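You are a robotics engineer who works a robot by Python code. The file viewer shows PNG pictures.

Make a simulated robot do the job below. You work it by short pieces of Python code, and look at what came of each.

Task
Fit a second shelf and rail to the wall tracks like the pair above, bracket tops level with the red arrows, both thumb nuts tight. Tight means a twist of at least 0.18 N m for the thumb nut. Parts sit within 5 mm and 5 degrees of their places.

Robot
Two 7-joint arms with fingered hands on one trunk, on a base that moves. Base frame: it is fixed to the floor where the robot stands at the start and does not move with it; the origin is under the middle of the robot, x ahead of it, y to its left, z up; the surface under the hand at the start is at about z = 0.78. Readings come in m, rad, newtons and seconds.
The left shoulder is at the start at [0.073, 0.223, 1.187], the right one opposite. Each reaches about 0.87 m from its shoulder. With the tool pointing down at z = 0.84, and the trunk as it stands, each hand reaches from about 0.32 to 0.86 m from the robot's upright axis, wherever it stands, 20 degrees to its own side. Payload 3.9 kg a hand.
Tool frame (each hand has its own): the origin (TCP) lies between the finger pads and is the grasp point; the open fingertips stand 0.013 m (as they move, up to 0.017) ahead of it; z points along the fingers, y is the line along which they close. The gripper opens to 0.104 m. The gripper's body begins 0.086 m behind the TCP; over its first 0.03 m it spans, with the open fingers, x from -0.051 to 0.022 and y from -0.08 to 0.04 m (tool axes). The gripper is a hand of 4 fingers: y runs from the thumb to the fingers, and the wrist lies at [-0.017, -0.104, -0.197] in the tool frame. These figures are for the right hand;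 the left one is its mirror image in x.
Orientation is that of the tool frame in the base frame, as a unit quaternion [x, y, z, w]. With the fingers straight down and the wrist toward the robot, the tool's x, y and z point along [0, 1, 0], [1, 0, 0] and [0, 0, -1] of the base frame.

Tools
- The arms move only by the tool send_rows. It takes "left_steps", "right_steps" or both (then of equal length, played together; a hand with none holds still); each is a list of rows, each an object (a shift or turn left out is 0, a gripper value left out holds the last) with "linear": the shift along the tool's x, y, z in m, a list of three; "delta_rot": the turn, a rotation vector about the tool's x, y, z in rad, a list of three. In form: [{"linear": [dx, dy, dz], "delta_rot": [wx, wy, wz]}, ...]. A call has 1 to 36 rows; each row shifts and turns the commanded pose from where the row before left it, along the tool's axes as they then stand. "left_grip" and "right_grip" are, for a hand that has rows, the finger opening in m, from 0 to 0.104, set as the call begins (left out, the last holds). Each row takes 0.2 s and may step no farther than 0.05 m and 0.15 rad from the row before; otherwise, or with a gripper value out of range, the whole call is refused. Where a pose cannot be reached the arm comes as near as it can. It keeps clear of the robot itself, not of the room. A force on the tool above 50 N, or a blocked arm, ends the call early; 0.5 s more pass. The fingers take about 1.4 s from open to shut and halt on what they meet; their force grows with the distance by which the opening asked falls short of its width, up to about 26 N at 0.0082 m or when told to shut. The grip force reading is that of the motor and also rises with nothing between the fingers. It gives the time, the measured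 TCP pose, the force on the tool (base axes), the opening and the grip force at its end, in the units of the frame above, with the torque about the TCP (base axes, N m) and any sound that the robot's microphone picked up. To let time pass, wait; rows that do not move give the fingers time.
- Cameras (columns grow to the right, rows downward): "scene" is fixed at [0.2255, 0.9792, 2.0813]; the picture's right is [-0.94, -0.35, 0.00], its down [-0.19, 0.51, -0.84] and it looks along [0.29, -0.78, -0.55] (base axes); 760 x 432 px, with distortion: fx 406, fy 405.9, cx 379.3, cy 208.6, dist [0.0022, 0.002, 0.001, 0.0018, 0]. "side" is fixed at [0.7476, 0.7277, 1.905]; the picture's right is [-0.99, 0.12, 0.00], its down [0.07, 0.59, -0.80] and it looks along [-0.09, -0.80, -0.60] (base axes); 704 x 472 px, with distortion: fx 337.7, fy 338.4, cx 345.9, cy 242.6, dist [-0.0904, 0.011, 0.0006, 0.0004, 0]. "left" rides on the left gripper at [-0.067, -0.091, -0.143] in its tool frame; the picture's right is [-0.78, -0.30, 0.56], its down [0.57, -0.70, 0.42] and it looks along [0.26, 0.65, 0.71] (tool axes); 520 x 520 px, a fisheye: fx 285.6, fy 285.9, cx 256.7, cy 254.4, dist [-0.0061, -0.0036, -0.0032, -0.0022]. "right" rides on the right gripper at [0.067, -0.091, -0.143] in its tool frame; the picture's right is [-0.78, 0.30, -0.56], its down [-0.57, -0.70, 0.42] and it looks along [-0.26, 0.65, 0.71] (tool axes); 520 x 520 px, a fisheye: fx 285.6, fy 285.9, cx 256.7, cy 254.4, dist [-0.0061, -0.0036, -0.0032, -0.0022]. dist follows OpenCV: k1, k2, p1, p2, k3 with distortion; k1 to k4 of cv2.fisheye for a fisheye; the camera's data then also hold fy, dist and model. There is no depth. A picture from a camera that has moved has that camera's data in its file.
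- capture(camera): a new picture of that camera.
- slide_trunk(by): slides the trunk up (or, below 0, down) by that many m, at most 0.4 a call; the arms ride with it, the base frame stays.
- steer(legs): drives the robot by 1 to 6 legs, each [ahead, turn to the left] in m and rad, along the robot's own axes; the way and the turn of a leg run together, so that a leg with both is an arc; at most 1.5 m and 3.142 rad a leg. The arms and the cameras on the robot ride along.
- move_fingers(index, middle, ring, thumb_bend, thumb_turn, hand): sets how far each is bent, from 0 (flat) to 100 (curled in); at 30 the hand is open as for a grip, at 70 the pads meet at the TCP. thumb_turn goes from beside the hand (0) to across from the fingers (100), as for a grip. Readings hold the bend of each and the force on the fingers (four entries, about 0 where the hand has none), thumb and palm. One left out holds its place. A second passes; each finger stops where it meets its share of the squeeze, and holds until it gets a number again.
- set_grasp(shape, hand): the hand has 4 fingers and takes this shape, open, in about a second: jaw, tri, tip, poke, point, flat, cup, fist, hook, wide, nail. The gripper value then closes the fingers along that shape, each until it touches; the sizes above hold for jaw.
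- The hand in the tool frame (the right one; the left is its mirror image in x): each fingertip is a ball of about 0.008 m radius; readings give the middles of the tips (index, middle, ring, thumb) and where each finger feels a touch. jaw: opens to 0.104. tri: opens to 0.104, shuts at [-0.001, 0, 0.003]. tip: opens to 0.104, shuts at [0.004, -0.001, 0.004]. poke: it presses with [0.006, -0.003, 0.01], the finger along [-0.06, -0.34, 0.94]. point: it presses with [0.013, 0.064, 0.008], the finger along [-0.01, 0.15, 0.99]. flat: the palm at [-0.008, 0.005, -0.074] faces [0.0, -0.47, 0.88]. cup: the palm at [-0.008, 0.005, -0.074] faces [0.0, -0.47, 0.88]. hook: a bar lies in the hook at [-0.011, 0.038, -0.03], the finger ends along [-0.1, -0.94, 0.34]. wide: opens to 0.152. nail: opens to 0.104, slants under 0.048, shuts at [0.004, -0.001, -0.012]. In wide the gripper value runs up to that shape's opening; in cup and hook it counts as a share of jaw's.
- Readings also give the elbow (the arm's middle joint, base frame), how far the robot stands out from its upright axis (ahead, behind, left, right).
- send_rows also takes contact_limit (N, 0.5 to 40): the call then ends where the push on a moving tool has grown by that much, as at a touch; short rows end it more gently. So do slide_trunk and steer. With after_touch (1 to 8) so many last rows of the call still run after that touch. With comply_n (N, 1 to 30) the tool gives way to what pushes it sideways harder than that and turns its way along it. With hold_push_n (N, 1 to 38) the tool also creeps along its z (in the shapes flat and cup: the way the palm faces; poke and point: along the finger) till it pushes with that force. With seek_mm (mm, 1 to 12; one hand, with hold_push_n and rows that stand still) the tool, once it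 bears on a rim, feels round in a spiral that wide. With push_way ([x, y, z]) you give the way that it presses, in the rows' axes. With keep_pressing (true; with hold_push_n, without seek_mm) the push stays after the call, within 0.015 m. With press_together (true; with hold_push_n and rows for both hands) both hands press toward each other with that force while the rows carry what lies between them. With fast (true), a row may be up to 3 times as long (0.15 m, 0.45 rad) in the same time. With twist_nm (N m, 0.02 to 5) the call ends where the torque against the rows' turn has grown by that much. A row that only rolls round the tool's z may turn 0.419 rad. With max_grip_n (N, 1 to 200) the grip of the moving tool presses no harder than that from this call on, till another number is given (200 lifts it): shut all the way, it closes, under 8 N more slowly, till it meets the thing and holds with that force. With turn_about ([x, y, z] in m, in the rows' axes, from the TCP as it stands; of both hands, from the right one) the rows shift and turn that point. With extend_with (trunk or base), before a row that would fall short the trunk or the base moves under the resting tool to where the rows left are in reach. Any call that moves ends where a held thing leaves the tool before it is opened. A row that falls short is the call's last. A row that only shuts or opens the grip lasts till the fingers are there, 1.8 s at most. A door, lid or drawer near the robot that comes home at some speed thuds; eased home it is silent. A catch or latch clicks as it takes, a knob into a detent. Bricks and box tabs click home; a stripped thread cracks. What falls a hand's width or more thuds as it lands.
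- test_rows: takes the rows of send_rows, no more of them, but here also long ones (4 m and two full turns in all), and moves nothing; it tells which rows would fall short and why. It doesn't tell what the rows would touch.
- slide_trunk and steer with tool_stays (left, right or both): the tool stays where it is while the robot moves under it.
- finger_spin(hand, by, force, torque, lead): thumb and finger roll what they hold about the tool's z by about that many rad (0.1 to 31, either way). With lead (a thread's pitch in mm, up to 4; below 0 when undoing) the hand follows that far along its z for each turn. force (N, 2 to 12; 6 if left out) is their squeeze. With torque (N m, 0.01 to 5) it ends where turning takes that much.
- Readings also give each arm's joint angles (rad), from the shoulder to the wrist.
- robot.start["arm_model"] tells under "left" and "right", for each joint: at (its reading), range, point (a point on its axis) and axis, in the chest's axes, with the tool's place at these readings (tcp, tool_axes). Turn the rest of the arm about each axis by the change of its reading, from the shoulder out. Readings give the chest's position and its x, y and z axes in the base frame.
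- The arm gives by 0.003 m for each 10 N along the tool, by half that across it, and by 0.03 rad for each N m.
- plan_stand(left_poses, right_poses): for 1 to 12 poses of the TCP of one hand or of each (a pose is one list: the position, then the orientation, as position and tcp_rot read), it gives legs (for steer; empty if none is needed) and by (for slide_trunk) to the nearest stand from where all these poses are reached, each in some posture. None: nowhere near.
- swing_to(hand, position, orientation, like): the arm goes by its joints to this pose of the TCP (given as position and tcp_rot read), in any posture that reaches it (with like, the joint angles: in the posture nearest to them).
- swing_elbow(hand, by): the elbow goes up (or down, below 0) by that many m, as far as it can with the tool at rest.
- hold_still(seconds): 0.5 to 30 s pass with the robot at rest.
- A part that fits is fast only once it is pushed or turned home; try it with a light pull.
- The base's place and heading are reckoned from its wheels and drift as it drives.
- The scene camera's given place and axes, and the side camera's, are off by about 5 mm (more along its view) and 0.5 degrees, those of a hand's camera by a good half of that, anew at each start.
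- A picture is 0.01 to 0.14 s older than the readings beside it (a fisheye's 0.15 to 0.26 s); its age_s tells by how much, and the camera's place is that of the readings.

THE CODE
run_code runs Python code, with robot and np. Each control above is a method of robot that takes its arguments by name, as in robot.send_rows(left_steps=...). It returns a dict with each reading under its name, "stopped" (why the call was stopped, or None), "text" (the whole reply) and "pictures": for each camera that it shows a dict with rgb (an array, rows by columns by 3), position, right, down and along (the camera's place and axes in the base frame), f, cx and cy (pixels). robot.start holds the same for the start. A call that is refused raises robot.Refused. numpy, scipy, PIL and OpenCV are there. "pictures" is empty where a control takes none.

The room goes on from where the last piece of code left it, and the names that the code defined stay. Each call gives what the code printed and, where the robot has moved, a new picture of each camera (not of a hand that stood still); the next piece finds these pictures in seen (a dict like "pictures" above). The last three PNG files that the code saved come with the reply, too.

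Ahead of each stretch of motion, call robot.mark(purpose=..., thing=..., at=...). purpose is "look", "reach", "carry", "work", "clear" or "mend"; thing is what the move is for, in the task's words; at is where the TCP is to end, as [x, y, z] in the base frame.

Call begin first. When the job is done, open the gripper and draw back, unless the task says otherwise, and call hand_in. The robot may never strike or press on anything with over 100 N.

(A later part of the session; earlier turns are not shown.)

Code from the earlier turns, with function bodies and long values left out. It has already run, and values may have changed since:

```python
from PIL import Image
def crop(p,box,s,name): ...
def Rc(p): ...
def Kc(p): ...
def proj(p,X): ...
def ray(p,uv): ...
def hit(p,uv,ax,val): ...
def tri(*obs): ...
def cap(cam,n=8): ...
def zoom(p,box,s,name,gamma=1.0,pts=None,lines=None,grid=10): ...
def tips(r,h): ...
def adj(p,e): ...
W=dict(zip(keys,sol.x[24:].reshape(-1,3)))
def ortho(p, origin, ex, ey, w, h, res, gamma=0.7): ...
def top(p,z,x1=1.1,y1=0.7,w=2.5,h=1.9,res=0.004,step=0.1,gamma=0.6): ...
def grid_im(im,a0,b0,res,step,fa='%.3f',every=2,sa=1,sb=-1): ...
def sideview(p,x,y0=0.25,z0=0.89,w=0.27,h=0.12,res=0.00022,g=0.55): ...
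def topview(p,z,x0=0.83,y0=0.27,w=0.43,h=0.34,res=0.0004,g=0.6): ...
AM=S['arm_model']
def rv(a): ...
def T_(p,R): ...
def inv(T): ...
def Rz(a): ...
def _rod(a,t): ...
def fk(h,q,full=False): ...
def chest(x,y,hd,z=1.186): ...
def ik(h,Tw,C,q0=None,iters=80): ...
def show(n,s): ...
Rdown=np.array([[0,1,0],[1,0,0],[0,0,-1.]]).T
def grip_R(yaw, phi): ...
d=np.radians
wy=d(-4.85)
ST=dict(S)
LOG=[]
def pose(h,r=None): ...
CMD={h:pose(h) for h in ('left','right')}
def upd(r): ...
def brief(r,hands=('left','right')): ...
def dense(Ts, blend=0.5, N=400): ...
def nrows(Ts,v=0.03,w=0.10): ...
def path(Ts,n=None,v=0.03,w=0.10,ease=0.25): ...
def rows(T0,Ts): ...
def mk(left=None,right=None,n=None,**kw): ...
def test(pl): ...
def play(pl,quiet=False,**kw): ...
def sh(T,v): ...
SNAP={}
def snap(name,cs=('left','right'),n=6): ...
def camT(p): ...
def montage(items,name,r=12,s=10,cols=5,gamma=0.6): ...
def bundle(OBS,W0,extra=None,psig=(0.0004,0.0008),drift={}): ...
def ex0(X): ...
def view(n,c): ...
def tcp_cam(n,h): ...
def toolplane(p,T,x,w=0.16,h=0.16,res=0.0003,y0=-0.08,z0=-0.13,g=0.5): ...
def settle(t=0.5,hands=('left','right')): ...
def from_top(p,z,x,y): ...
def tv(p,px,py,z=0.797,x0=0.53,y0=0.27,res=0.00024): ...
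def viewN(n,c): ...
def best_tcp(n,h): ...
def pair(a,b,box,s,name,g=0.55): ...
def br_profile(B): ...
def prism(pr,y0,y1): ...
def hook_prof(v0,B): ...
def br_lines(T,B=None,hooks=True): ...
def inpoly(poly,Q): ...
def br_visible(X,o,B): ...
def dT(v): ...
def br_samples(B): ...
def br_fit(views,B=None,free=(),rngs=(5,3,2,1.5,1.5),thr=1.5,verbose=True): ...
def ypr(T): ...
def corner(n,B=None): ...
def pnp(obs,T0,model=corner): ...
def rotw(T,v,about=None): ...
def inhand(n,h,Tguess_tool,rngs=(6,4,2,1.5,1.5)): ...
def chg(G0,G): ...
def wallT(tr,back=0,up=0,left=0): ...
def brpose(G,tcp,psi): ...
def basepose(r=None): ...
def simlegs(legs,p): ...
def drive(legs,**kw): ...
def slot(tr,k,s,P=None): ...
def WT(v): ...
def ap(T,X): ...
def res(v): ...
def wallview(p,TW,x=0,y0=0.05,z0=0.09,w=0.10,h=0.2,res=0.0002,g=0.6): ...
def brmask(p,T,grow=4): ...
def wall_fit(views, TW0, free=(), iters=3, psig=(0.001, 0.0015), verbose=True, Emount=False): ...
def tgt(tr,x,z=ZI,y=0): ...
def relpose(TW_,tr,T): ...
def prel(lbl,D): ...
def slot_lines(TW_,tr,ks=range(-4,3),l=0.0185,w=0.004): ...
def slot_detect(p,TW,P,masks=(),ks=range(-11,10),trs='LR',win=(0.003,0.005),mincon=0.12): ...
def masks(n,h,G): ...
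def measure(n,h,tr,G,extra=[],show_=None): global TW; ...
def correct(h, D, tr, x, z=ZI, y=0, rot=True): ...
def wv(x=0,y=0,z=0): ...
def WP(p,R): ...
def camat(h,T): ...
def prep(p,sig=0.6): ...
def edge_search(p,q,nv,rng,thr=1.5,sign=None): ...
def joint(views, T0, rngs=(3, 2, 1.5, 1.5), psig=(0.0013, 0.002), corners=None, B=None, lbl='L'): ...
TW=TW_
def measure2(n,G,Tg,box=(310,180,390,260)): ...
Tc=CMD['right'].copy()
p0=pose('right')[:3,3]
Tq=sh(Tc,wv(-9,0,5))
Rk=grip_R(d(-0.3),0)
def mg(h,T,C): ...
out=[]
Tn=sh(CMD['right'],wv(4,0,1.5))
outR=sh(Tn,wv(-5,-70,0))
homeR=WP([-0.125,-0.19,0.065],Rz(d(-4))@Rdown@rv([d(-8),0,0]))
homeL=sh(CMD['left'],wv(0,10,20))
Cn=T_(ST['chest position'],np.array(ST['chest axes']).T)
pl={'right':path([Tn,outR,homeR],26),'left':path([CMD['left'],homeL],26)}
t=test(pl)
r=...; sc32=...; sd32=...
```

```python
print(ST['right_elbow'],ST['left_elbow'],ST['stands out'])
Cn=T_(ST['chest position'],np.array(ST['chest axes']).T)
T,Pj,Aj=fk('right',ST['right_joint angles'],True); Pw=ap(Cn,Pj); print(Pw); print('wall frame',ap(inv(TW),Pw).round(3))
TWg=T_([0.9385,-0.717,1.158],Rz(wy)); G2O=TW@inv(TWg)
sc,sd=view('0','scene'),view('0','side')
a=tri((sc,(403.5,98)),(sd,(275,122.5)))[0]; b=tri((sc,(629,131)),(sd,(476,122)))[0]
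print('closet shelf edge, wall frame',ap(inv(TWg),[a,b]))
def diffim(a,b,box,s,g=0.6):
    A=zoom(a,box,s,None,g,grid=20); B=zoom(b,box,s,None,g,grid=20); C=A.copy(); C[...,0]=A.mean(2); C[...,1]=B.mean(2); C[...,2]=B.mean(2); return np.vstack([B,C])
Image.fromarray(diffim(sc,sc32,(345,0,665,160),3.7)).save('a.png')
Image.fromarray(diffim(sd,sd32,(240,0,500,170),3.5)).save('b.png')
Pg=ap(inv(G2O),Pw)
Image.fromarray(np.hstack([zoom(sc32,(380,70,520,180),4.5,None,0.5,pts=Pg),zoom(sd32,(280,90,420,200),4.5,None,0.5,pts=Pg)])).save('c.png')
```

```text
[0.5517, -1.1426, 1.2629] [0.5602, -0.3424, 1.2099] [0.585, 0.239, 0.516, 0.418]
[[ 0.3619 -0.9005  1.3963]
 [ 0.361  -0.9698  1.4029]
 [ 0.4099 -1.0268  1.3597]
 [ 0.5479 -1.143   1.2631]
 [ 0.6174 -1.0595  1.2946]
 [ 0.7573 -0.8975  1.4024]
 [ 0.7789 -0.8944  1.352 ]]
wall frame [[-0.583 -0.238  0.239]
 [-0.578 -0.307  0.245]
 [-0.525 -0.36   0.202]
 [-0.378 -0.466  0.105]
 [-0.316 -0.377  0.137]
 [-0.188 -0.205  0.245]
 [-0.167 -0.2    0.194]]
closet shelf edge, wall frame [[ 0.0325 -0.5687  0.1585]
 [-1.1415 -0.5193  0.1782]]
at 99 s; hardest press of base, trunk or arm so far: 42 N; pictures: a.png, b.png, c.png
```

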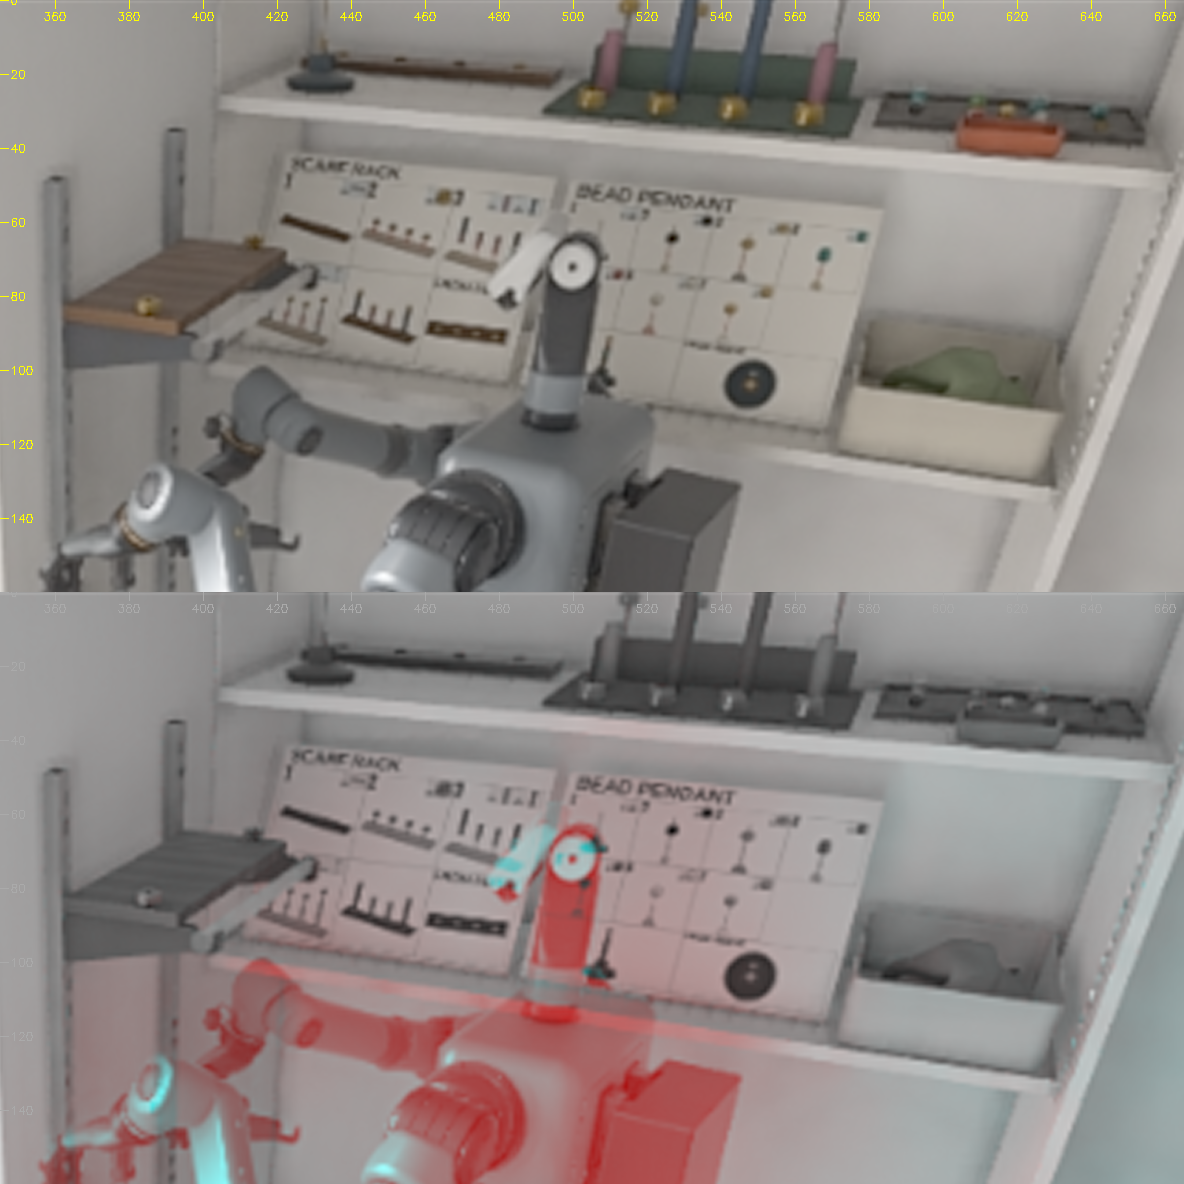

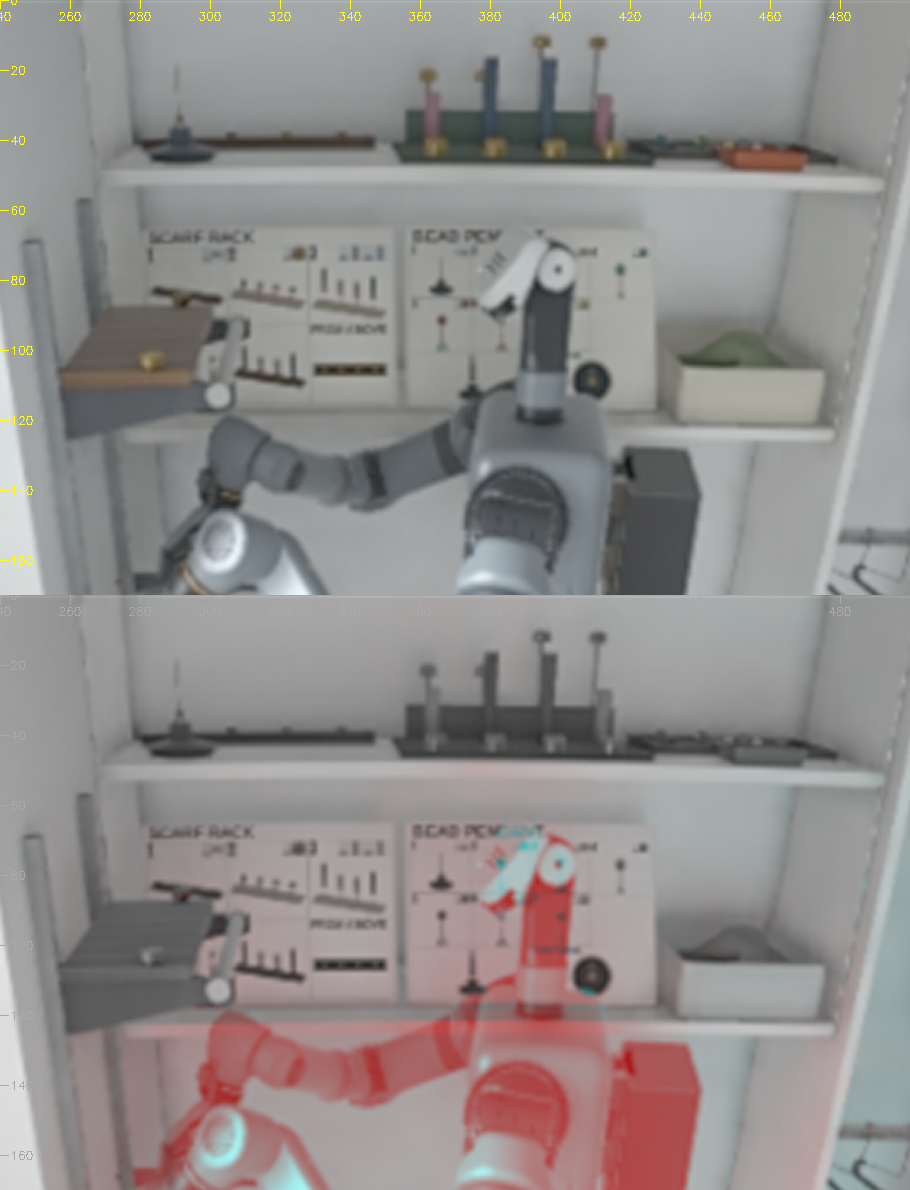

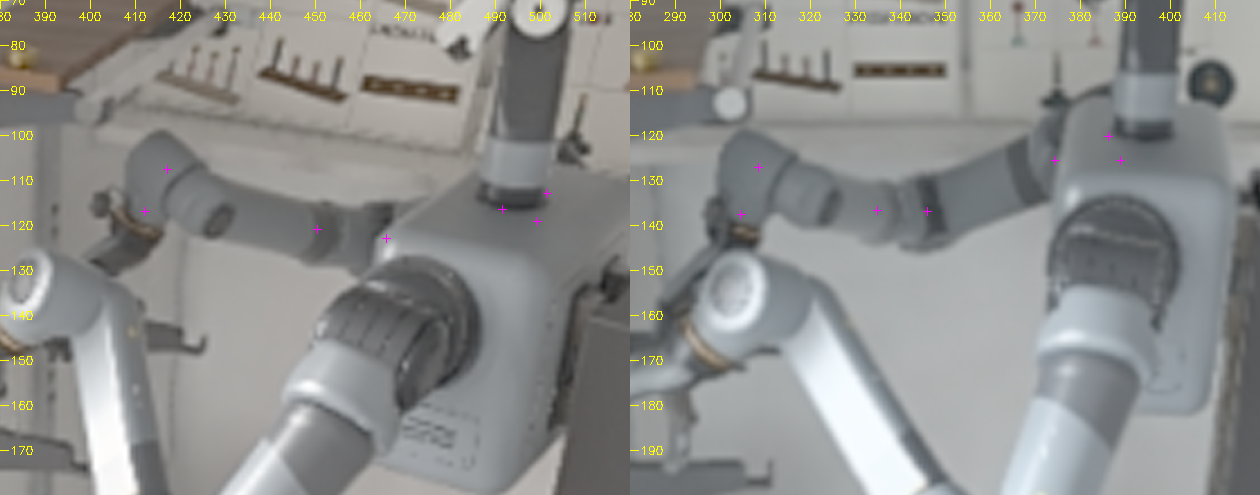

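```python
L18,L19=view('18','left'),view('19','left')
Image.fromarray(np.hstack([zoom(L18,(50,0,190,140),4.2,None,0.7,grid=10),zoom(L19,(0,80,140,220),4.2,None,0.7,grid=10)])).save('a.png')
for ua,ub in [((77.5,129),(25,208.5)),((70.5,125.5),(12,202))]:
    X,e=tri((L18,ua),(L19,ub)); print(ap(inv(TW),X),e)
X=ap(inv(TW),tri((L18,(77.5,129)),(L19,(25,208.5)))[0])
def whit(p,uv,ax,val):
    o,dv=ray(p,uv); o=ap(inv(TW),o); dv=TW[:3,:3].T@dv; return o+dv*(val-o[ax])/dv[ax]
print(whit(L18,(176,2),2,X[2]),whit(L19,(166,2),2,X[2]),whit(L19,(97,112),2,X[2]))
```

```text
[ 0.0128 -0.4917  0.1602] [[0.3, 0.3], [-0.5, -0.4]]
[ 0.013  -0.4933  0.1772] [[0.0, 0.1], [-0.1, -0.1]]
[-0.3309 -1.0892  0.1602] [-0.2545 -0.9252  0.1602] [ 0.1446 -1.2222  0.1602]
at 99 s; hardest press of base, trunk or arm so far: 42 N; pictures: a.png
```

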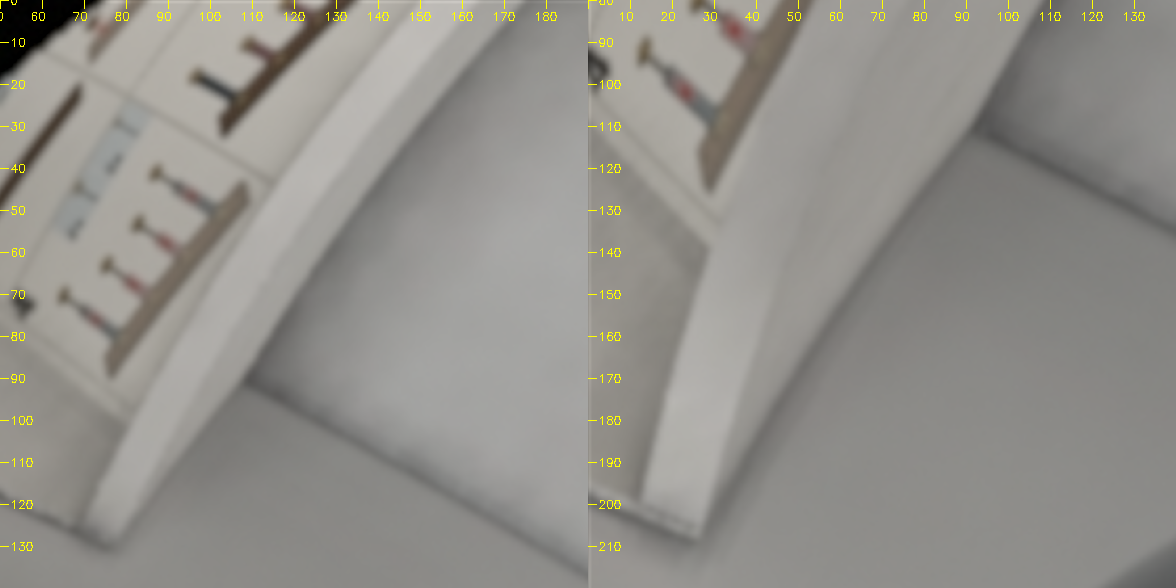

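```python
robot.mark(purpose='mend',thing='right elbow clear of the closet shelf',at=ST['right_position'])
r=upd(robot.swing_elbow(hand='right',by=-0.10)); brief(r)
CMD['right']=best_tcp('32','right'); CMD['left']=best_tcp('32','left')
def armpts(h,st=None):
    st=st or ST; C=T_(st['chest position'],np.array(st['chest axes']).T); T,Pj,Aj=fk(h,st[h+'_joint angles'],True); return ap(C,np.r_[Pj,[T[:3,3]]])
print(ap(inv(TW),armpts('right')).round(3)); print(ap(inv(basepose()),armpts('right')).round(3))
```

```text
t 100.6 stopped: None | base [0.3317, -0.7348, -0.238] chest [0.3301, -0.7348, 1.3967]
left [0.8871, -0.6017, 1.2165] dev [-0.3  0.1 -0.1] [ 0.   0.2 -0.1] F [0.0, -0.1, 0.1] M [-0.01, -0.01, -0.01] open 0.0436 grip 0.1 ff [0.1, 0.1, 0.0, 0.0, 0.0, 0.0] q [ 0.12  0.85 -0.12  2.43  0.53 -1.52  0.68]
right [0.8285, -0.8512, 1.1936] dev [-0.4 -0.2  0. ] [-0.1  0.1  0.1] F [0.6, 0.3, -0.3] M [-0.01, 0.0, 0.0] open 0.0697 grip 0.2 ff [0.0, 0.1, 0.0, 0.0, 0.0, 0.1] q [ 0.58  0.12 -0.52  2.02  0.32 -2.    1.25]
   hardest press of base, trunk or arm so far : 42 N
   stops so far : 1
[[-0.583 -0.238  0.239]
 [-0.582 -0.307  0.242]
 [-0.538 -0.322  0.17 ]
 [-0.41  -0.339  0.011]
 [-0.335 -0.279  0.07 ]
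 [-0.188 -0.205  0.245]
 [-0.167 -0.2    0.194]
 [-0.123 -0.153  0.038]]
[[ 0.068 -0.154  1.397]
 [ 0.08  -0.222  1.4  ]
 [ 0.126 -0.229  1.327]
 [ 0.255 -0.226  1.168]
 [ 0.32  -0.155  1.228]
 [ 0.452 -0.058  1.403]
 [ 0.473 -0.05   1.352]
 [ 0.509  0.004  1.196]]
at 101 s; hardest press of base, trunk or arm so far: 42 N; pictures: scene, side
```

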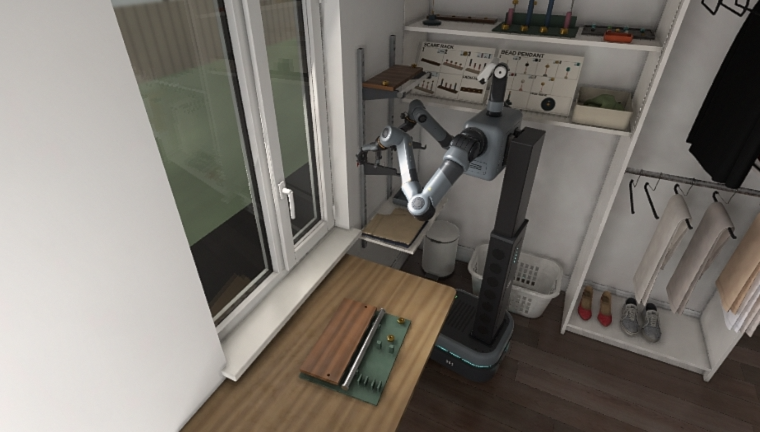

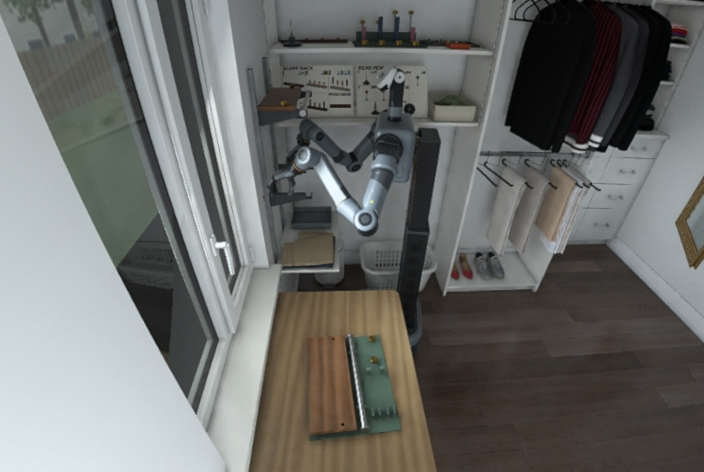

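```python
ROOM={'closet shelf':((-1.16,-0.9,0.158),(0.02,-0.49,0.18)),'closet things':((-1.16,-0.9,0.18),(0.02,-0.50,0.7)),'panel':((-1.19,-1.0,-1.16),(-1.14,-0.44,1.0)),'clothes':((-2.2,-1.0,-1.16),(-1.19,-0.42,1.0)),
'wall':((0.02,-1,-1.16),(0.3,0.13,1)),'window':((0.06,0.13,-1.16),(0.3,2,1)),'trackL':((0,-0.015,-0.5),(0.02,0.015,0.55)),'trackR':((0,-0.355,-0.5),(0.02,-0.325,0.55)),
'brL':((-0.201,-0.008,-0.06),(0,0.008,0.002)),'brR':((-0.201,-0.348,-0.06),(0,-0.332,0.002)),'studL':((-0.112,-0.003,0),(-0.106,0.003,0.027)),'studR':((-0.112,-0.343,0),(-0.106,-0.337,0.027)),
'upL':((-0.201,-0.008,0.335),(0,0.008,0.42)),'upR':((-0.201,-0.348,0.335),(0,-0.332,0.42)),'upper':((-0.20,-0.36,0.362),(0,0.02,0.42)),
'low':((-0.335,-0.52,-0.42),(0.02,0.115,-0.325)),'table':((-0.597,0.283,-0.42),(0.02,1.6,-0.378)),'leg':((-0.58,0.283,-1.16),(0.02,0.36,-0.40)),'sill':((-0.045,0.11,-0.34),(0.1,1.3,-0.28)),'basket':((-1.06,-0.85,-1.16),(-0.55,-0.45,-0.82))}
def body_spheres(st=None,extra=[]):
    st=st or ST; Bi=inv(basepose(st)); S_=[]
    for h in ('left','right'):
        P_=ap(Bi,armpts(h,st)); S_+=arm_spheres(h,P_,Bi@pose(h,st),st[h+'_opening'])
    zc=st['chest position'][2]
    S_+=[('base',np.array([a,b,0.15]),0.09) for a in(-.15,0,.15) for b in (-.15,0,.15)]+[('column',np.array([-0.15,0,z]),0.11) for z in np.arange(0.3,zc,0.15)]+[('head',np.array([0.02,0,zc+0.28]),0.12)]
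    return S_+extra
def arm_spheres(h,P_,T,op):
    sx=1 if h=='right' else -1; S_=[(h+' shoulder',P_[1],0.085)]
    S_+=[(h+' upper',P_[1]+(P_[3]-P_[1])*t,0.06) for t in (0.35,0.7,1)]+[(h+' fore',P_[3]+(P_[5]-P_[3])*t,0.052) for t in (0.2,0.4,0.6,0.8)]+[(h+' wrist',P_[5],0.058),(h+' wrist',P_[6],0.05)]
    o=op/2+0.008
    for p,rr in [((-.015,-.06,-.135),.04),((-.012,-.02,-.105),.04),((-.012,.02,-.08),.035),((0,-.05,-.06),.02),((.067,-.091,-.155),.025),((0,-o,.003),.009),((0,-o-.01,-.025),.013)]+[((x,o,.004),.009) for x in (.011,-.011,-.033)]+[((x,o/2+.028,-.025),.012) for x in (.011,-.011,-.033)]:
        S_.append((h+' hand',ap(T,np.array(p)*[sx,1,1]),rr))
    return S_
def clear(S_,M,skip=()):
    X=ap(M,[s[1] for s in S_]); rr=np.array([s[2] for s in S_]); o={}
    for k,(lo,hi) in ROOM.items():
        if k in skip: continue
        dd=np.linalg.norm(np.maximum(np.maximum(np.array(lo)-X,X-np.array(hi)),0),axis=1)-rr; i=dd.argmin(); o[k]=(dd[i],S_[i][0])
    return o
def check_drive(legs,extra=[],st=None,lim=0.1):
    S_=body_spheres(st,extra); x,y,a=(st or ST)['robot x, y, heading']; best={}
    for li,(s,t) in enumerate(legs):
        for i in range(25):
            a+=t/50; x+=s/25*np.cos(a); y+=s/25*np.sin(a); a+=t/50
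            for k,(dd,nm) in clear(S_,inv(TW)@T_([x,y,0],Rz(a))).items():
                if k not in best or dd<best[k][0]: best[k]=(round(float(dd),3),nm,li,i)
    for k,v in sorted(best.items(),key=lambda kv:kv[1][0]):
        if v[0]<lim: print(' ',k,v)
    E_=TWg@inv(TW)@T_([x,y,0],Rz(a)); print('ends (odometry)',np.round([x,y,a],3),'true',E_[:2,3].round(3),ypr(E_)[0]); return np.array([x,y,a])
legs=[[-0.07,0],[-0.345,-1.326],[-0.46,0],[0.155,1.62]]
e=check_drive(legs)
```

```text
leg (0.018, 'base', 3, 24)
  studL (0.038, 'left hand', 1, 2)
  brL (0.042, 'left hand', 1, 3)
  wall (0.048, 'left hand', 0, 0)
  closet shelf (0.051, 'right hand', 1, 16)
  upper (0.059, 'right wrist', 0, 0)
  brR (0.06, 'right hand', 1, 3)
  closet things (0.07, 'right hand', 1, 16)
  trackL (0.071, 'left hand', 0, 0)
  upL (0.087, 'left wrist', 1, 4)
  window (0.088, 'left hand', 0, 0)
  upR (0.098, 'right wrist', 0, 0)
ends (odometry) [ 0.163 -0.102  0.056] true [ 0.145 -0.105] 2.76
at 101 s; hardest press of base, trunk or arm so far: 42 N; pictures: none, as the robot has not moved
```

```python
legs=[[-0.07,0],[-0.345,-1.326],[-0.54,0],[0.15,1.60]]
e=check_drive(legs,lim=0.06)
robot.mark(purpose='reach',thing='shelf',at=(T_([e[0],e[1],0],Rz(e[2]))@inv(basepose())@CMD['left'])[:3,3].tolist())
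r=drive(legs)
r=settle(0.6)
L33,R33,sd33,sc33=snap('33',('left','right','side','scene'))
```

```text
studL (0.038, 'left hand', 1, 2)
  brL (0.042, 'left hand', 1, 3)
  wall (0.048, 'left hand', 0, 0)
  closet shelf (0.051, 'right hand', 1, 16)
  upper (0.059, 'right wrist', 0, 0)
ends (odometry) [ 0.158 -0.02   0.036] true [ 0.141 -0.023] 1.61
t 111.5 stopped: None | base [0.1372, -0.0326, 0.039] chest [0.1362, -0.0321, 1.3959]
left [0.637, 0.2457, 1.2173] dev [ 1.4 -1.8 -0.1] [ 0.  -0.1  0.1] F [-0.7, 0.3, 0.1] M [0.01, 0.01, 0.01] open 0.0436 grip 0.0 ff [0.0, 0.1, 0.0, 0.0, 0.0, 0.0] q [ 0.12  0.85 -0.11  2.43  0.53 -1.52  0.68]
right [0.6469, -0.0081, 1.1957] dev [0.  0.9 1.2] [0.1 0.1 0.2] F [0.4, 0.3, -0.5] M [0.03, -0.01, 0.01] open 0.0697 grip 0.1 ff [0.1, 0.0, 0.0, 0.1, 0.0, 0.0] q [ 0.58  0.12 -0.52  2.02  0.32 -2.    1.25]
   hardest press of base, trunk or arm so far : 42 N
   stops so far : 1
   cut short : leg 2
settled t 112.1 {'left': ([0.18, -0.4, -0.32], [0.03, 0.0, -0.01], 0.0436, [0.1, 0.1, 0.0, 0.1, 0.1, 0.1]), 'right': ([0.46, 0.01, -0.3], [0.01, 0.0, -0.02], 0.0697, [0.1, 0.0, 0.0, 0.1, 0.0, 0.0])}
at 112 s; hardest press of base, trunk or arm so far: 42 N; pictures: scene, right, left, side
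```

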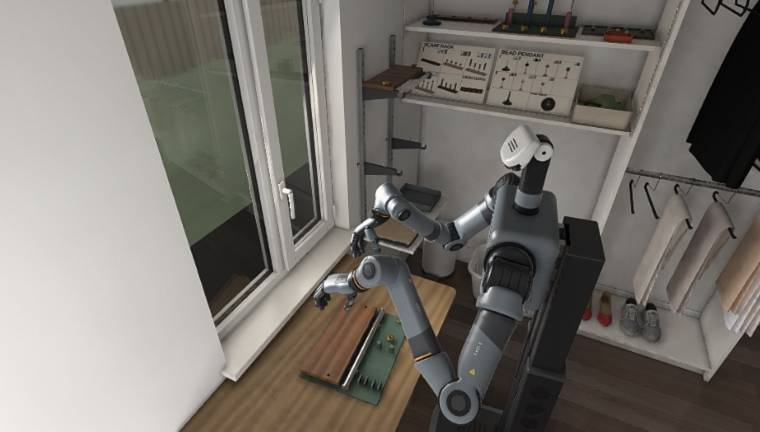

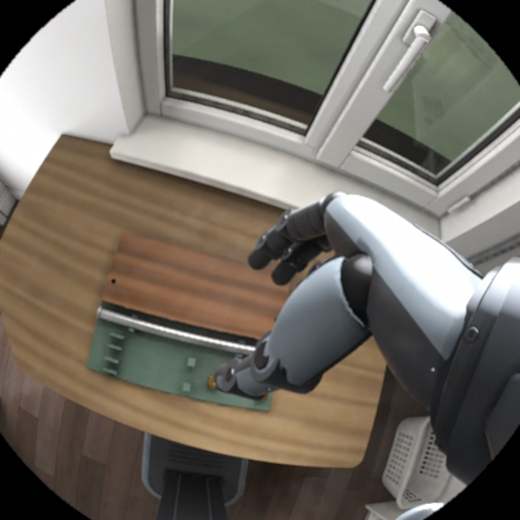

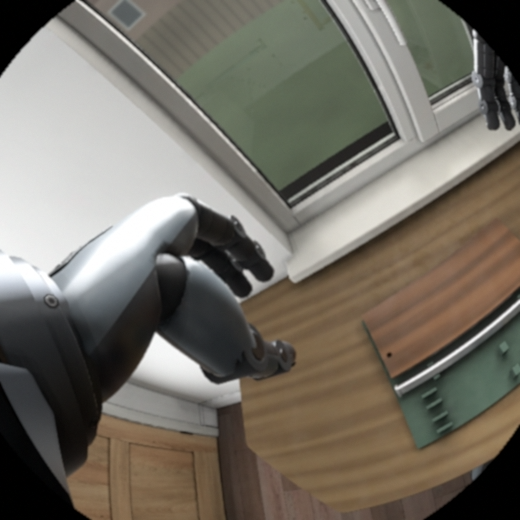

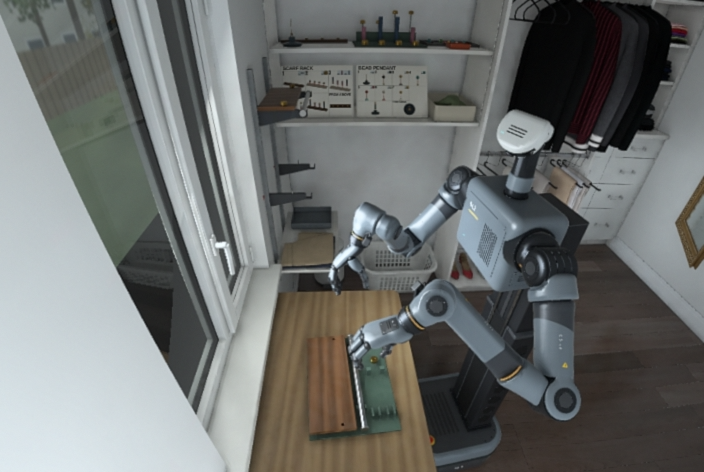

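```python
print(LOG[-2]['text'][-420:])
montage([('L '+k,L33,W[k]) for k in ('holeL','matNL','shNL','shFL','shFR')]+[('R '+k,R33,W[k]) for k in ('holeL','matNL','matNR','shNL','shFL')],'a.png',r=20,s=6)
```

```text
517, 2.021, 0.321, -2.005, 1.255]
right_elbow: [0.4001, -0.2452, 1.1665]
trunk travel left (down, up): [-0.849, 0.091]
robot x, y, heading: [0.1372, -0.0326, 0.039]
stands out: [0.584, 0.235, 0.515, 0.299]
chest position: [0.1362, -0.0321, 1.3959]
chest axes: [[0.9993, 0.0366, -0.0002], [-0.0366, 0.9993, 0.0003], [0.0002, -0.0003, 1.0]]
hardest press of base, trunk or arm so far: 42 N
stops so far: 1
cut short: leg 2
at 112 s; hardest press of base, trunk or arm so far: 42 N; pictures: a.png
```

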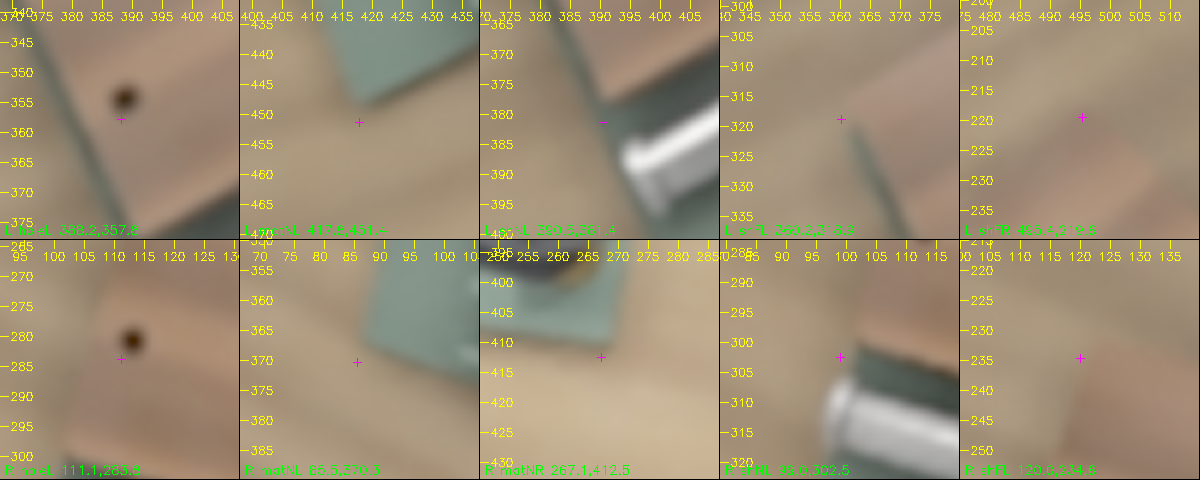

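```python
import inspect
L,R=view('33','left'),view('33','right')
ks=['holeL','holeR','matNL','matNR','shNL','shNR','shFL','shFR','nut1','nut2']
P=[W[k] for k in ks]
zoom(L,(0,0,520,520),2,'a.png',0.7,pts=P,grid=40)
zoom(R,(0,0,520,520),2,'b.png',0.7,pts=P,grid=40)
print(SNAP['33'].keys())
zoom(view('33','side'),(0,0,704,472),1.6,'c.png',0.8,pts=P,grid=40)
for k in ks: print(k,proj(L,[W[k]])[0].round(1),proj(R,[W[k]])[0].round(1))
```

```text
dict_keys(['left', 'right', 'side', 'scene', 'st', 'cmd'])
holeL [388.2 357.8] [111.1 283.8]
holeR [522.5 256.1] [274.9 322.2]
matNL [417.8 451.4] [ 85.5 370.3]
matNR [575.9 325.2] [267.1 412.5]
shNL [390.5 381.4] [ 99.  302.5]
shNR [539.4 267. ] [278.3 344.3]
shFL [360.2 318.9] [120.  234.6]
shFR [495.4 219.6] [289.3 274.7]
nut1 [563.5 317.4] [259.6 396.5]
nut2 [529.2 346.9] [212.5 383.9]
at 112 s; hardest press of base, trunk or arm so far: 42 N; pictures: a.png, b.png, c.png
```

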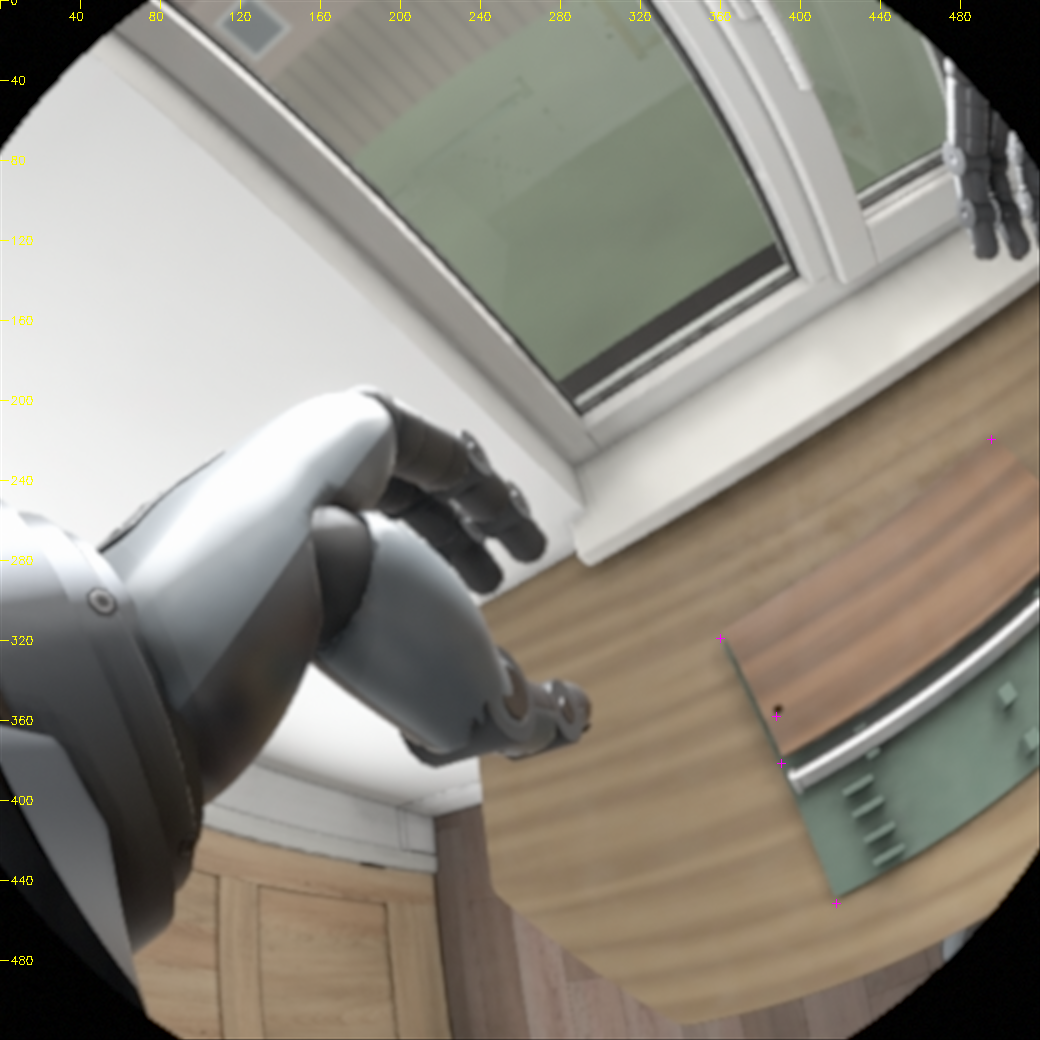

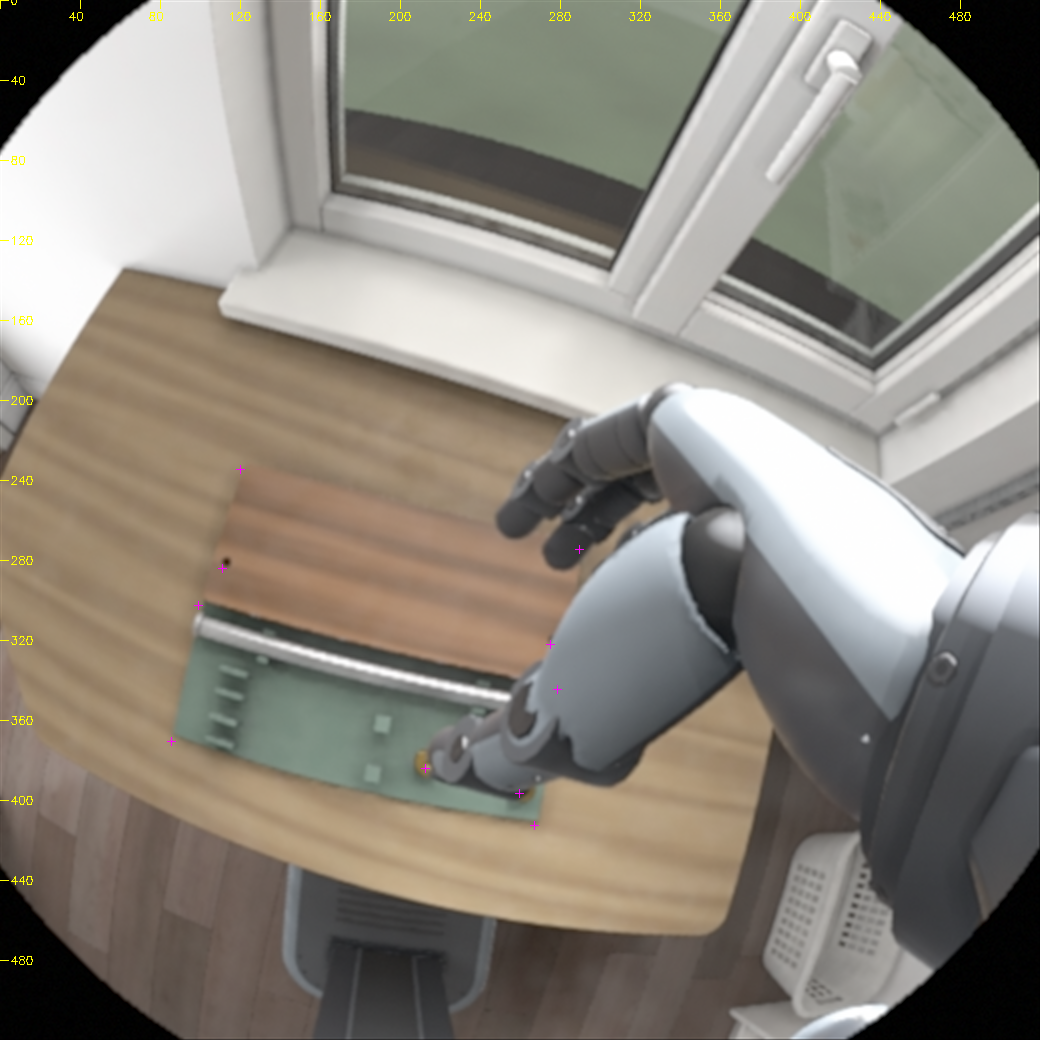

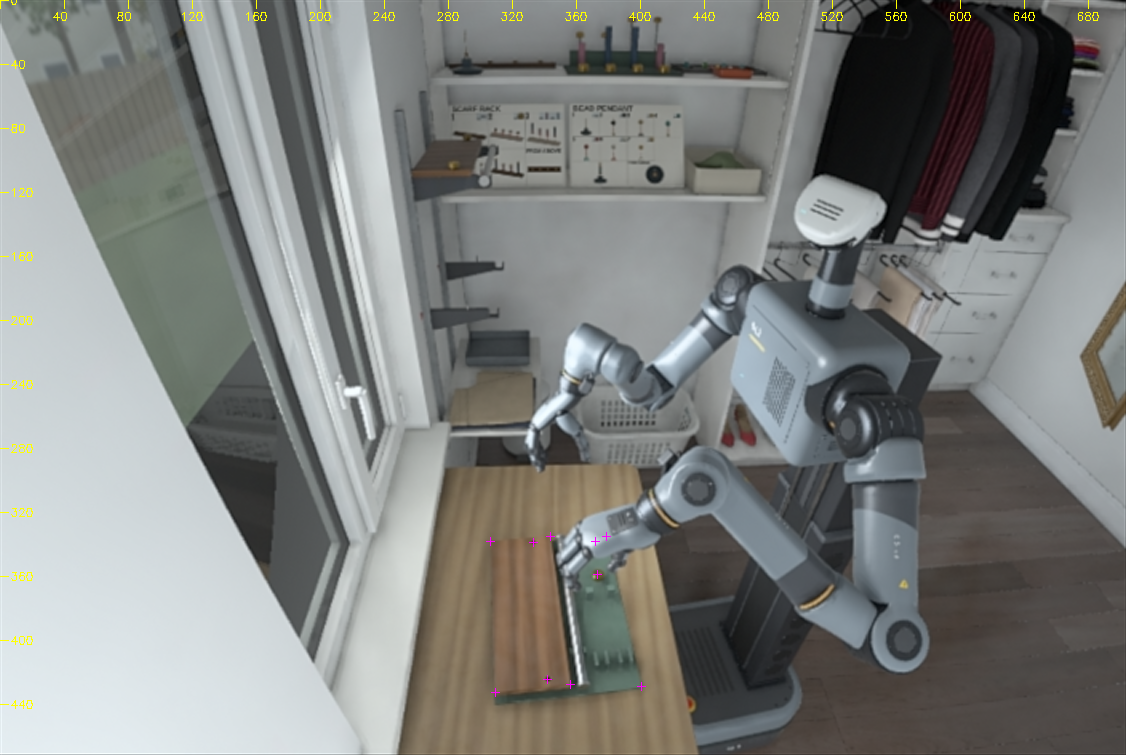

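```python
from scipy.optimize import least_squares
ob=[(L,'holeL',(388.8,354.3)),(L,'matNL',(418,448.3)),(L,'shNL',(390.2,377.7)),(R,'holeL',(113.1,280.7)),(R,'matNL',(87.3,367)),(R,'matNR',(269,410)),(R,'shNL',(101.7,299.7))]
kc=np.array([0.726,0.054,0.8155])
def KT(g): return T_(kc+[g[0],g[1],0],Rz(g[2]))@T_(-kc,np.eye(3))
def kfit(ob,g0=np.zeros(3)):
    f=lambda g: np.concatenate([proj(p,ap(KT(g),[W[k]]))[0]-uv for p,k,uv in ob])
    s=least_squares(f,g0,x_scale=0.001); print('g',np.round(s.x[:2]*1e3,1),'mm',round(np.degrees(s.x[2]),2),'deg; res',np.round(s.fun,1)); return s.x
g=kfit(ob); K=KT(g)
print(ST.keys())
for h in('left','right'): print(h,pose(h).round(3))
```

```text
g [ 6.3 -3.3] mm -0.14 deg; res [-0.6 -0.2 -0.1 -0.6  0.3 -0.2  0.3  0.3 -0.1  0.7 -0.1  0.1 -0.6  0. ]
dict_keys(['stopped', 'text', 'clock', 'left_position', 'left_tcp_rot', 'left_wrist_force', 'left_ft_torque', 'left_opening', 'left_gripper_force', 'left_shape', 'left_bend', 'left_finger forces', 'left_fingertips', 'left_joint angles', 'left_elbow', 'right_position', 'right_tcp_rot', 'right_wrist_force', 'right_ft_torque', 'right_opening', 'right_gripper_force', 'right_shape', 'right_bend', 'right_finger forces', 'right_fingertips', 'right_joint angles', 'right_elbow', 'trunk travel left (down, up)', 'robot x, y, heading', 'stands out', 'chest position', 'chest axes', 'pictures', 'arm_model', "left joints allow a turn about the tool's z of", "right joints allow a turn about the tool's z of", 'left_touch', 'left_mean force', 'right_mean force', 'heard', 'stopped in row 7 (left hand)', 'right_touch', 'stopped in row 9 (right hand)', 'stopped in row 6 (left hand)', 'stopped in row 6 (right hand)', 'the right forearm leant on something, up to 48 N', 'hardest press of base, trunk or arm so far',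 'stops so far', 'stopped in row 19 (right hand)', 'cut short'])
left [[-0.019  0.991  0.135  0.637]
 [ 1.     0.018  0.007  0.246]
 [ 0.004  0.135 -0.991  1.217]
 [ 0.     0.     0.     1.   ]]
right [[ 0.306  0.921 -0.24   0.647]
 [ 0.911 -0.21   0.356 -0.008]
 [ 0.278 -0.328 -0.903  1.196]
 [ 0.     0.     0.     1.   ]]
at 112 s; hardest press of base, trunk or arm so far: 42 N; pictures: none, as the robot has not moved
```

```python
Cc=T_(ST['chest position'],np.array(ST['chest axes']).T); print(Cc.round(3))
sc=ap(K,[kc])[0]; yk=d(-0.3)+g[2]
rc=ap(K,[[0.6245,0.054,0.807]])[0]
print(sc,rc)
qL=ST['left_joint angles']; qR=ST['right_joint angles']
for z in (0.92,0.823):
    show('L shelf %.2f'%z,ik('left',T_([sc[0],sc[1],z],grip_R(yk,0)),Cc,qL))
for p in ([0.60,0.33,1.0],[0.62,0.30,1.1],[0.55,0.30,1.22]):
    show('L park',ik('left',T_(p,grip_R(yk,0)),Cc,qL))
for p in ([0.63,-0.2,1.0],[rc[0],rc[1],0.9],[rc[0],rc[1],0.81]):
    show('R',ik('right',T_(p,grip_R(yk,0)),Cc,qR))
print(AM['left']['range']); print(AM['right']['range'])
# wall
for bx,by,hd in [(0.20,-0.70,-12),(0.20,-0.72,-12),(0.2,-0.75,-8),(0.15,-0.70,-12),(0.25,-0.70,-12),(0.2,-0.68,-15)]:
    C=chest(bx,by,d(hd),1.396); print(bx,by,hd)
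    for h,p in (('left',(-0.079,-0.17,0.025)),('left',(-0.079,-0.17,0.07)),('right',(-0.184,-0.17,-0.008)),('right',(-0.184,-0.17,0.05))):
        T=TWg@T_(p,grip_R(0,0)); s=ik(h,T,C); print('  ',h,p,'err',s['err'],'m',s['margin'],np.round(s['q'],2),'elbow(wall)',ap(inv(TWg),[s['elbow']])[0].round(3))
```

```text
[[ 0.999 -0.036  0.     0.136]
 [ 0.036  0.999 -0.    -0.032]
 [-0.     0.     1.     1.396]
 [ 0.     0.     0.     1.   ]]
[0.7323 0.0507 0.8155] [0.6308 0.051  0.807 ]
L shelf 0.92 err 0.0 m 0.79 q [ 0.47  0.39 -0.92  1.43  0.06 -1.03  1.03] el [0.35 0.27 1.16] wr [0.63 0.07 1.12]
L shelf 0.82 err 0.0 m 0.65 q [ 0.48  0.25 -0.98  1.03 -0.05 -0.75  1.14] el [0.35 0.24 1.15] wr [0.63 0.07 1.02]
L park err 0.0 m 0.41 q [-0.25  0.86 -0.19  2.1   0.47 -0.97  0.48] el [0.15 0.41 1.2 ] wr [0.5  0.35 1.2 ]
L park err 0.0 m 0.24 q [-0.11  1.06 -0.17  2.27  0.62 -1.17  0.66] el [0.19 0.44 1.25] wr [0.52 0.32 1.3 ]
L park err 0.0363 m 0.0 q [-0.44  1.29  0.42  2.51  1.01 -1.27  0.74] el [0.14 0.47 1.33] wr [0.46 0.34 1.41]
R err 0.0 m 0.39 q [ 0.02  0.71 -0.64  2.12  0.06 -1.24  0.93] el [ 0.25 -0.43  1.17] wr [ 0.53 -0.22  1.2 ]
R err 0.0 m 0.58 q [ 0.42  0.17 -1.16  1.42 -0.19 -1.25  1.38] el [ 0.35 -0.26  1.14] wr [0.53 0.03 1.1 ]
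R err 0.0 m 0.48 q [ 0.43  0.07 -1.23  1.05 -0.26 -0.99  1.53] el [ 0.35 -0.23  1.14] wr [0.53 0.03 1.01]
[[-1.15192, 2.96706], [-0.40143, 2.56563], [-2.56563, 2.56563], [0.03491, 2.51327], [-2.86234, 2.86234], [-2.00713, 2.00713], [-3.00197, 3.00197]]
[[-1.15192, 2.96706], [-0.40143, 2.56563], [-2.56563, 2.56563], [0.03491, 2.51327], [-2.86234, 2.86234], [-2.00713, 2.00713], [-3.00197, 3.00197]]
0.2 -0.7 -12
   left (-0.079, -0.17, 0.025) err 0.0 m 0.48 [ 1.14  0.33 -0.98  1.41  0.51 -1.53  1.24] elbow(wall) [-0.352  0.144  0.143]
   left (-0.079, -0.17, 0.07) err 0.0 m 0.44 [ 1.26  0.4  -1.02  1.45  0.65 -1.56  1.28] elbow(wall) [-0.339  0.15   0.182]
   right (-0.184, -0.17, -0.008) err 0.0 m 0.47 [ 0.69  0.65 -0.82  2.04  0.45 -1.53  1.01] elbow(wall) [-0.507 -0.435  0.074]
   right (-0.184, -0.17, 0.05) err 0.0 m 0.4 [ 0.97  0.86 -0.95  2.11  0.72 -1.5   1.18] elbow(wall) [-0.48  -0.468  0.16 ]
0.2 -0.72 -12
   left (-0.079, -0.17, 0.025) err 0.0 m 0.46 [ 1.09  0.37 -0.94  1.48  0.49 -1.55  1.22] elbow(wall) [-0.354  0.14   0.134]
   left (-0.079, -0.17, 0.07) err 0.0 m 0.43 [ 1.22  0.45 -0.99  1.52  0.65 -1.58  1.26] elbow(wall) [-0.339  0.148  0.176]
   right (-0.184, -0.17, -0.008) err 0.0 m 0.46 [ 0.73  0.62 -0.86  2.03  0.43 -1.55  1.05] elbow(wall) [-0.496 -0.444  0.075]
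   right (-0.184, -0.17, 0.05) err 0.0 m 0.41 [ 1.01  0.83 -0.99  2.1   0.71 -1.52  1.22] elbow(wall) [-0.467 -0.478  0.164]
0.2 -0.75 -8
   left (-0.079, -0.17, 0.025) err 0.0 m 0.49 [ 1.11  0.38 -0.98  1.5   0.53 -1.52  1.2 ] elbow(wall) [-0.364  0.136  0.14 ]
   left (-0.079, -0.17, 0.07) err 0.0 m 0.47 [ 1.24  0.45 -1.03  1.53  0.68 -1.54  1.25] elbow(wall) [-0.351  0.143  0.182]
   right (-0.184, -0.17, -0.008) err 0.0 m 0.39 [ 0.68  0.6  -0.84  2.06  0.37 -1.61  1.08] elbow(wall) [-0.476 -0.454  0.063]
   right (-0.184, -0.17, 0.05) err 0.0 m 0.37 [ 1.    0.84 -0.99  2.14  0.7  -1.57  1.29] elbow(wall) [-0.44  -0.493  0.164]
0.15 -0.7 -12
   left (-0.079, -0.17, 0.025) err 0.0 m 0.59 [ 1.2   0.26 -0.93  1.16  0.52 -1.42  1.12] elbow(wall) [-0.4    0.114  0.155]
   left (-0.079, -0.17, 0.07) err 0.0 m 0.54 [ 1.28  0.3  -0.94  1.19  0.6  -1.47  1.12] elbow(wall) [-0.392  0.116  0.183]
   right (-0.184, -0.17, -0.008) err 0.0 m 0.55 [ 0.79  0.59 -0.83  1.84  0.48 -1.46  0.96] elbow(wall) [-0.53  -0.418  0.086]
   right (-0.184, -0.17, 0.05) err 0.0 m 0.54 [ 1.    0.74 -0.92  1.9   0.7  -1.47  1.07] elbow(wall) [-0.508 -0.444  0.153]
0.25 -0.7 -12
   left (-0.079, -0.17, 0.025) err 0.0 m 0.38 [ 1.11  0.39 -1.04  1.62  0.53 -1.63  1.36] elbow(wall) [-0.303  0.165  0.139]
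   left (-0.079, -0.17, 0.07) err 0.0 m 0.39 [ 1.29  0.49 -1.12  1.66  0.73 -1.62  1.44] elbow(wall) [-0.286  0.175  0.196]
   right (-0.184, -0.17, -0.008) err 0.0 m 0.3 [ 0.54  0.65 -0.77  2.21  0.36 -1.63  0.99] elbow(wall) [-0.492 -0.433  0.046]
   right (-0.184, -0.17, 0.05) err 0.0 m 0.21 [ 0.89  0.94 -0.93  2.3   0.7  -1.56  1.25] elbow(wall) [-0.453 -0.484  0.157]
0.2 -0.68 -15
   left (-0.079, -0.17, 0.025) err 0.0 m 0.45 [ 1.12  0.33 -0.94  1.4   0.48 -1.56  1.25] elbow(wall) [-0.346  0.145  0.138]
   left (-0.079, -0.17, 0.07) err 0.0 m 0.42 [ 1.24  0.4  -0.98  1.43  0.62 -1.59  1.28] elbow(wall) [-0.333  0.151  0.176]
   right (-0.184, -0.17, -0.008) err 0.0 m 0.51 [ 0.73  0.65 -0.84  2.01  0.48 -1.49  0.98] elbow(wall) [-0.522 -0.424  0.08 ]
   right (-0.184, -0.17, 0.05) err 0.0 m 0.44 [ 0.98  0.84 -0.95  2.08  0.73 -1.47  1.12] elbow(wall) [-0.498 -0.455  0.159]
at 112 s; hardest press of base, trunk or arm so far: 42 N; pictures: none, as the robot has not moved
```

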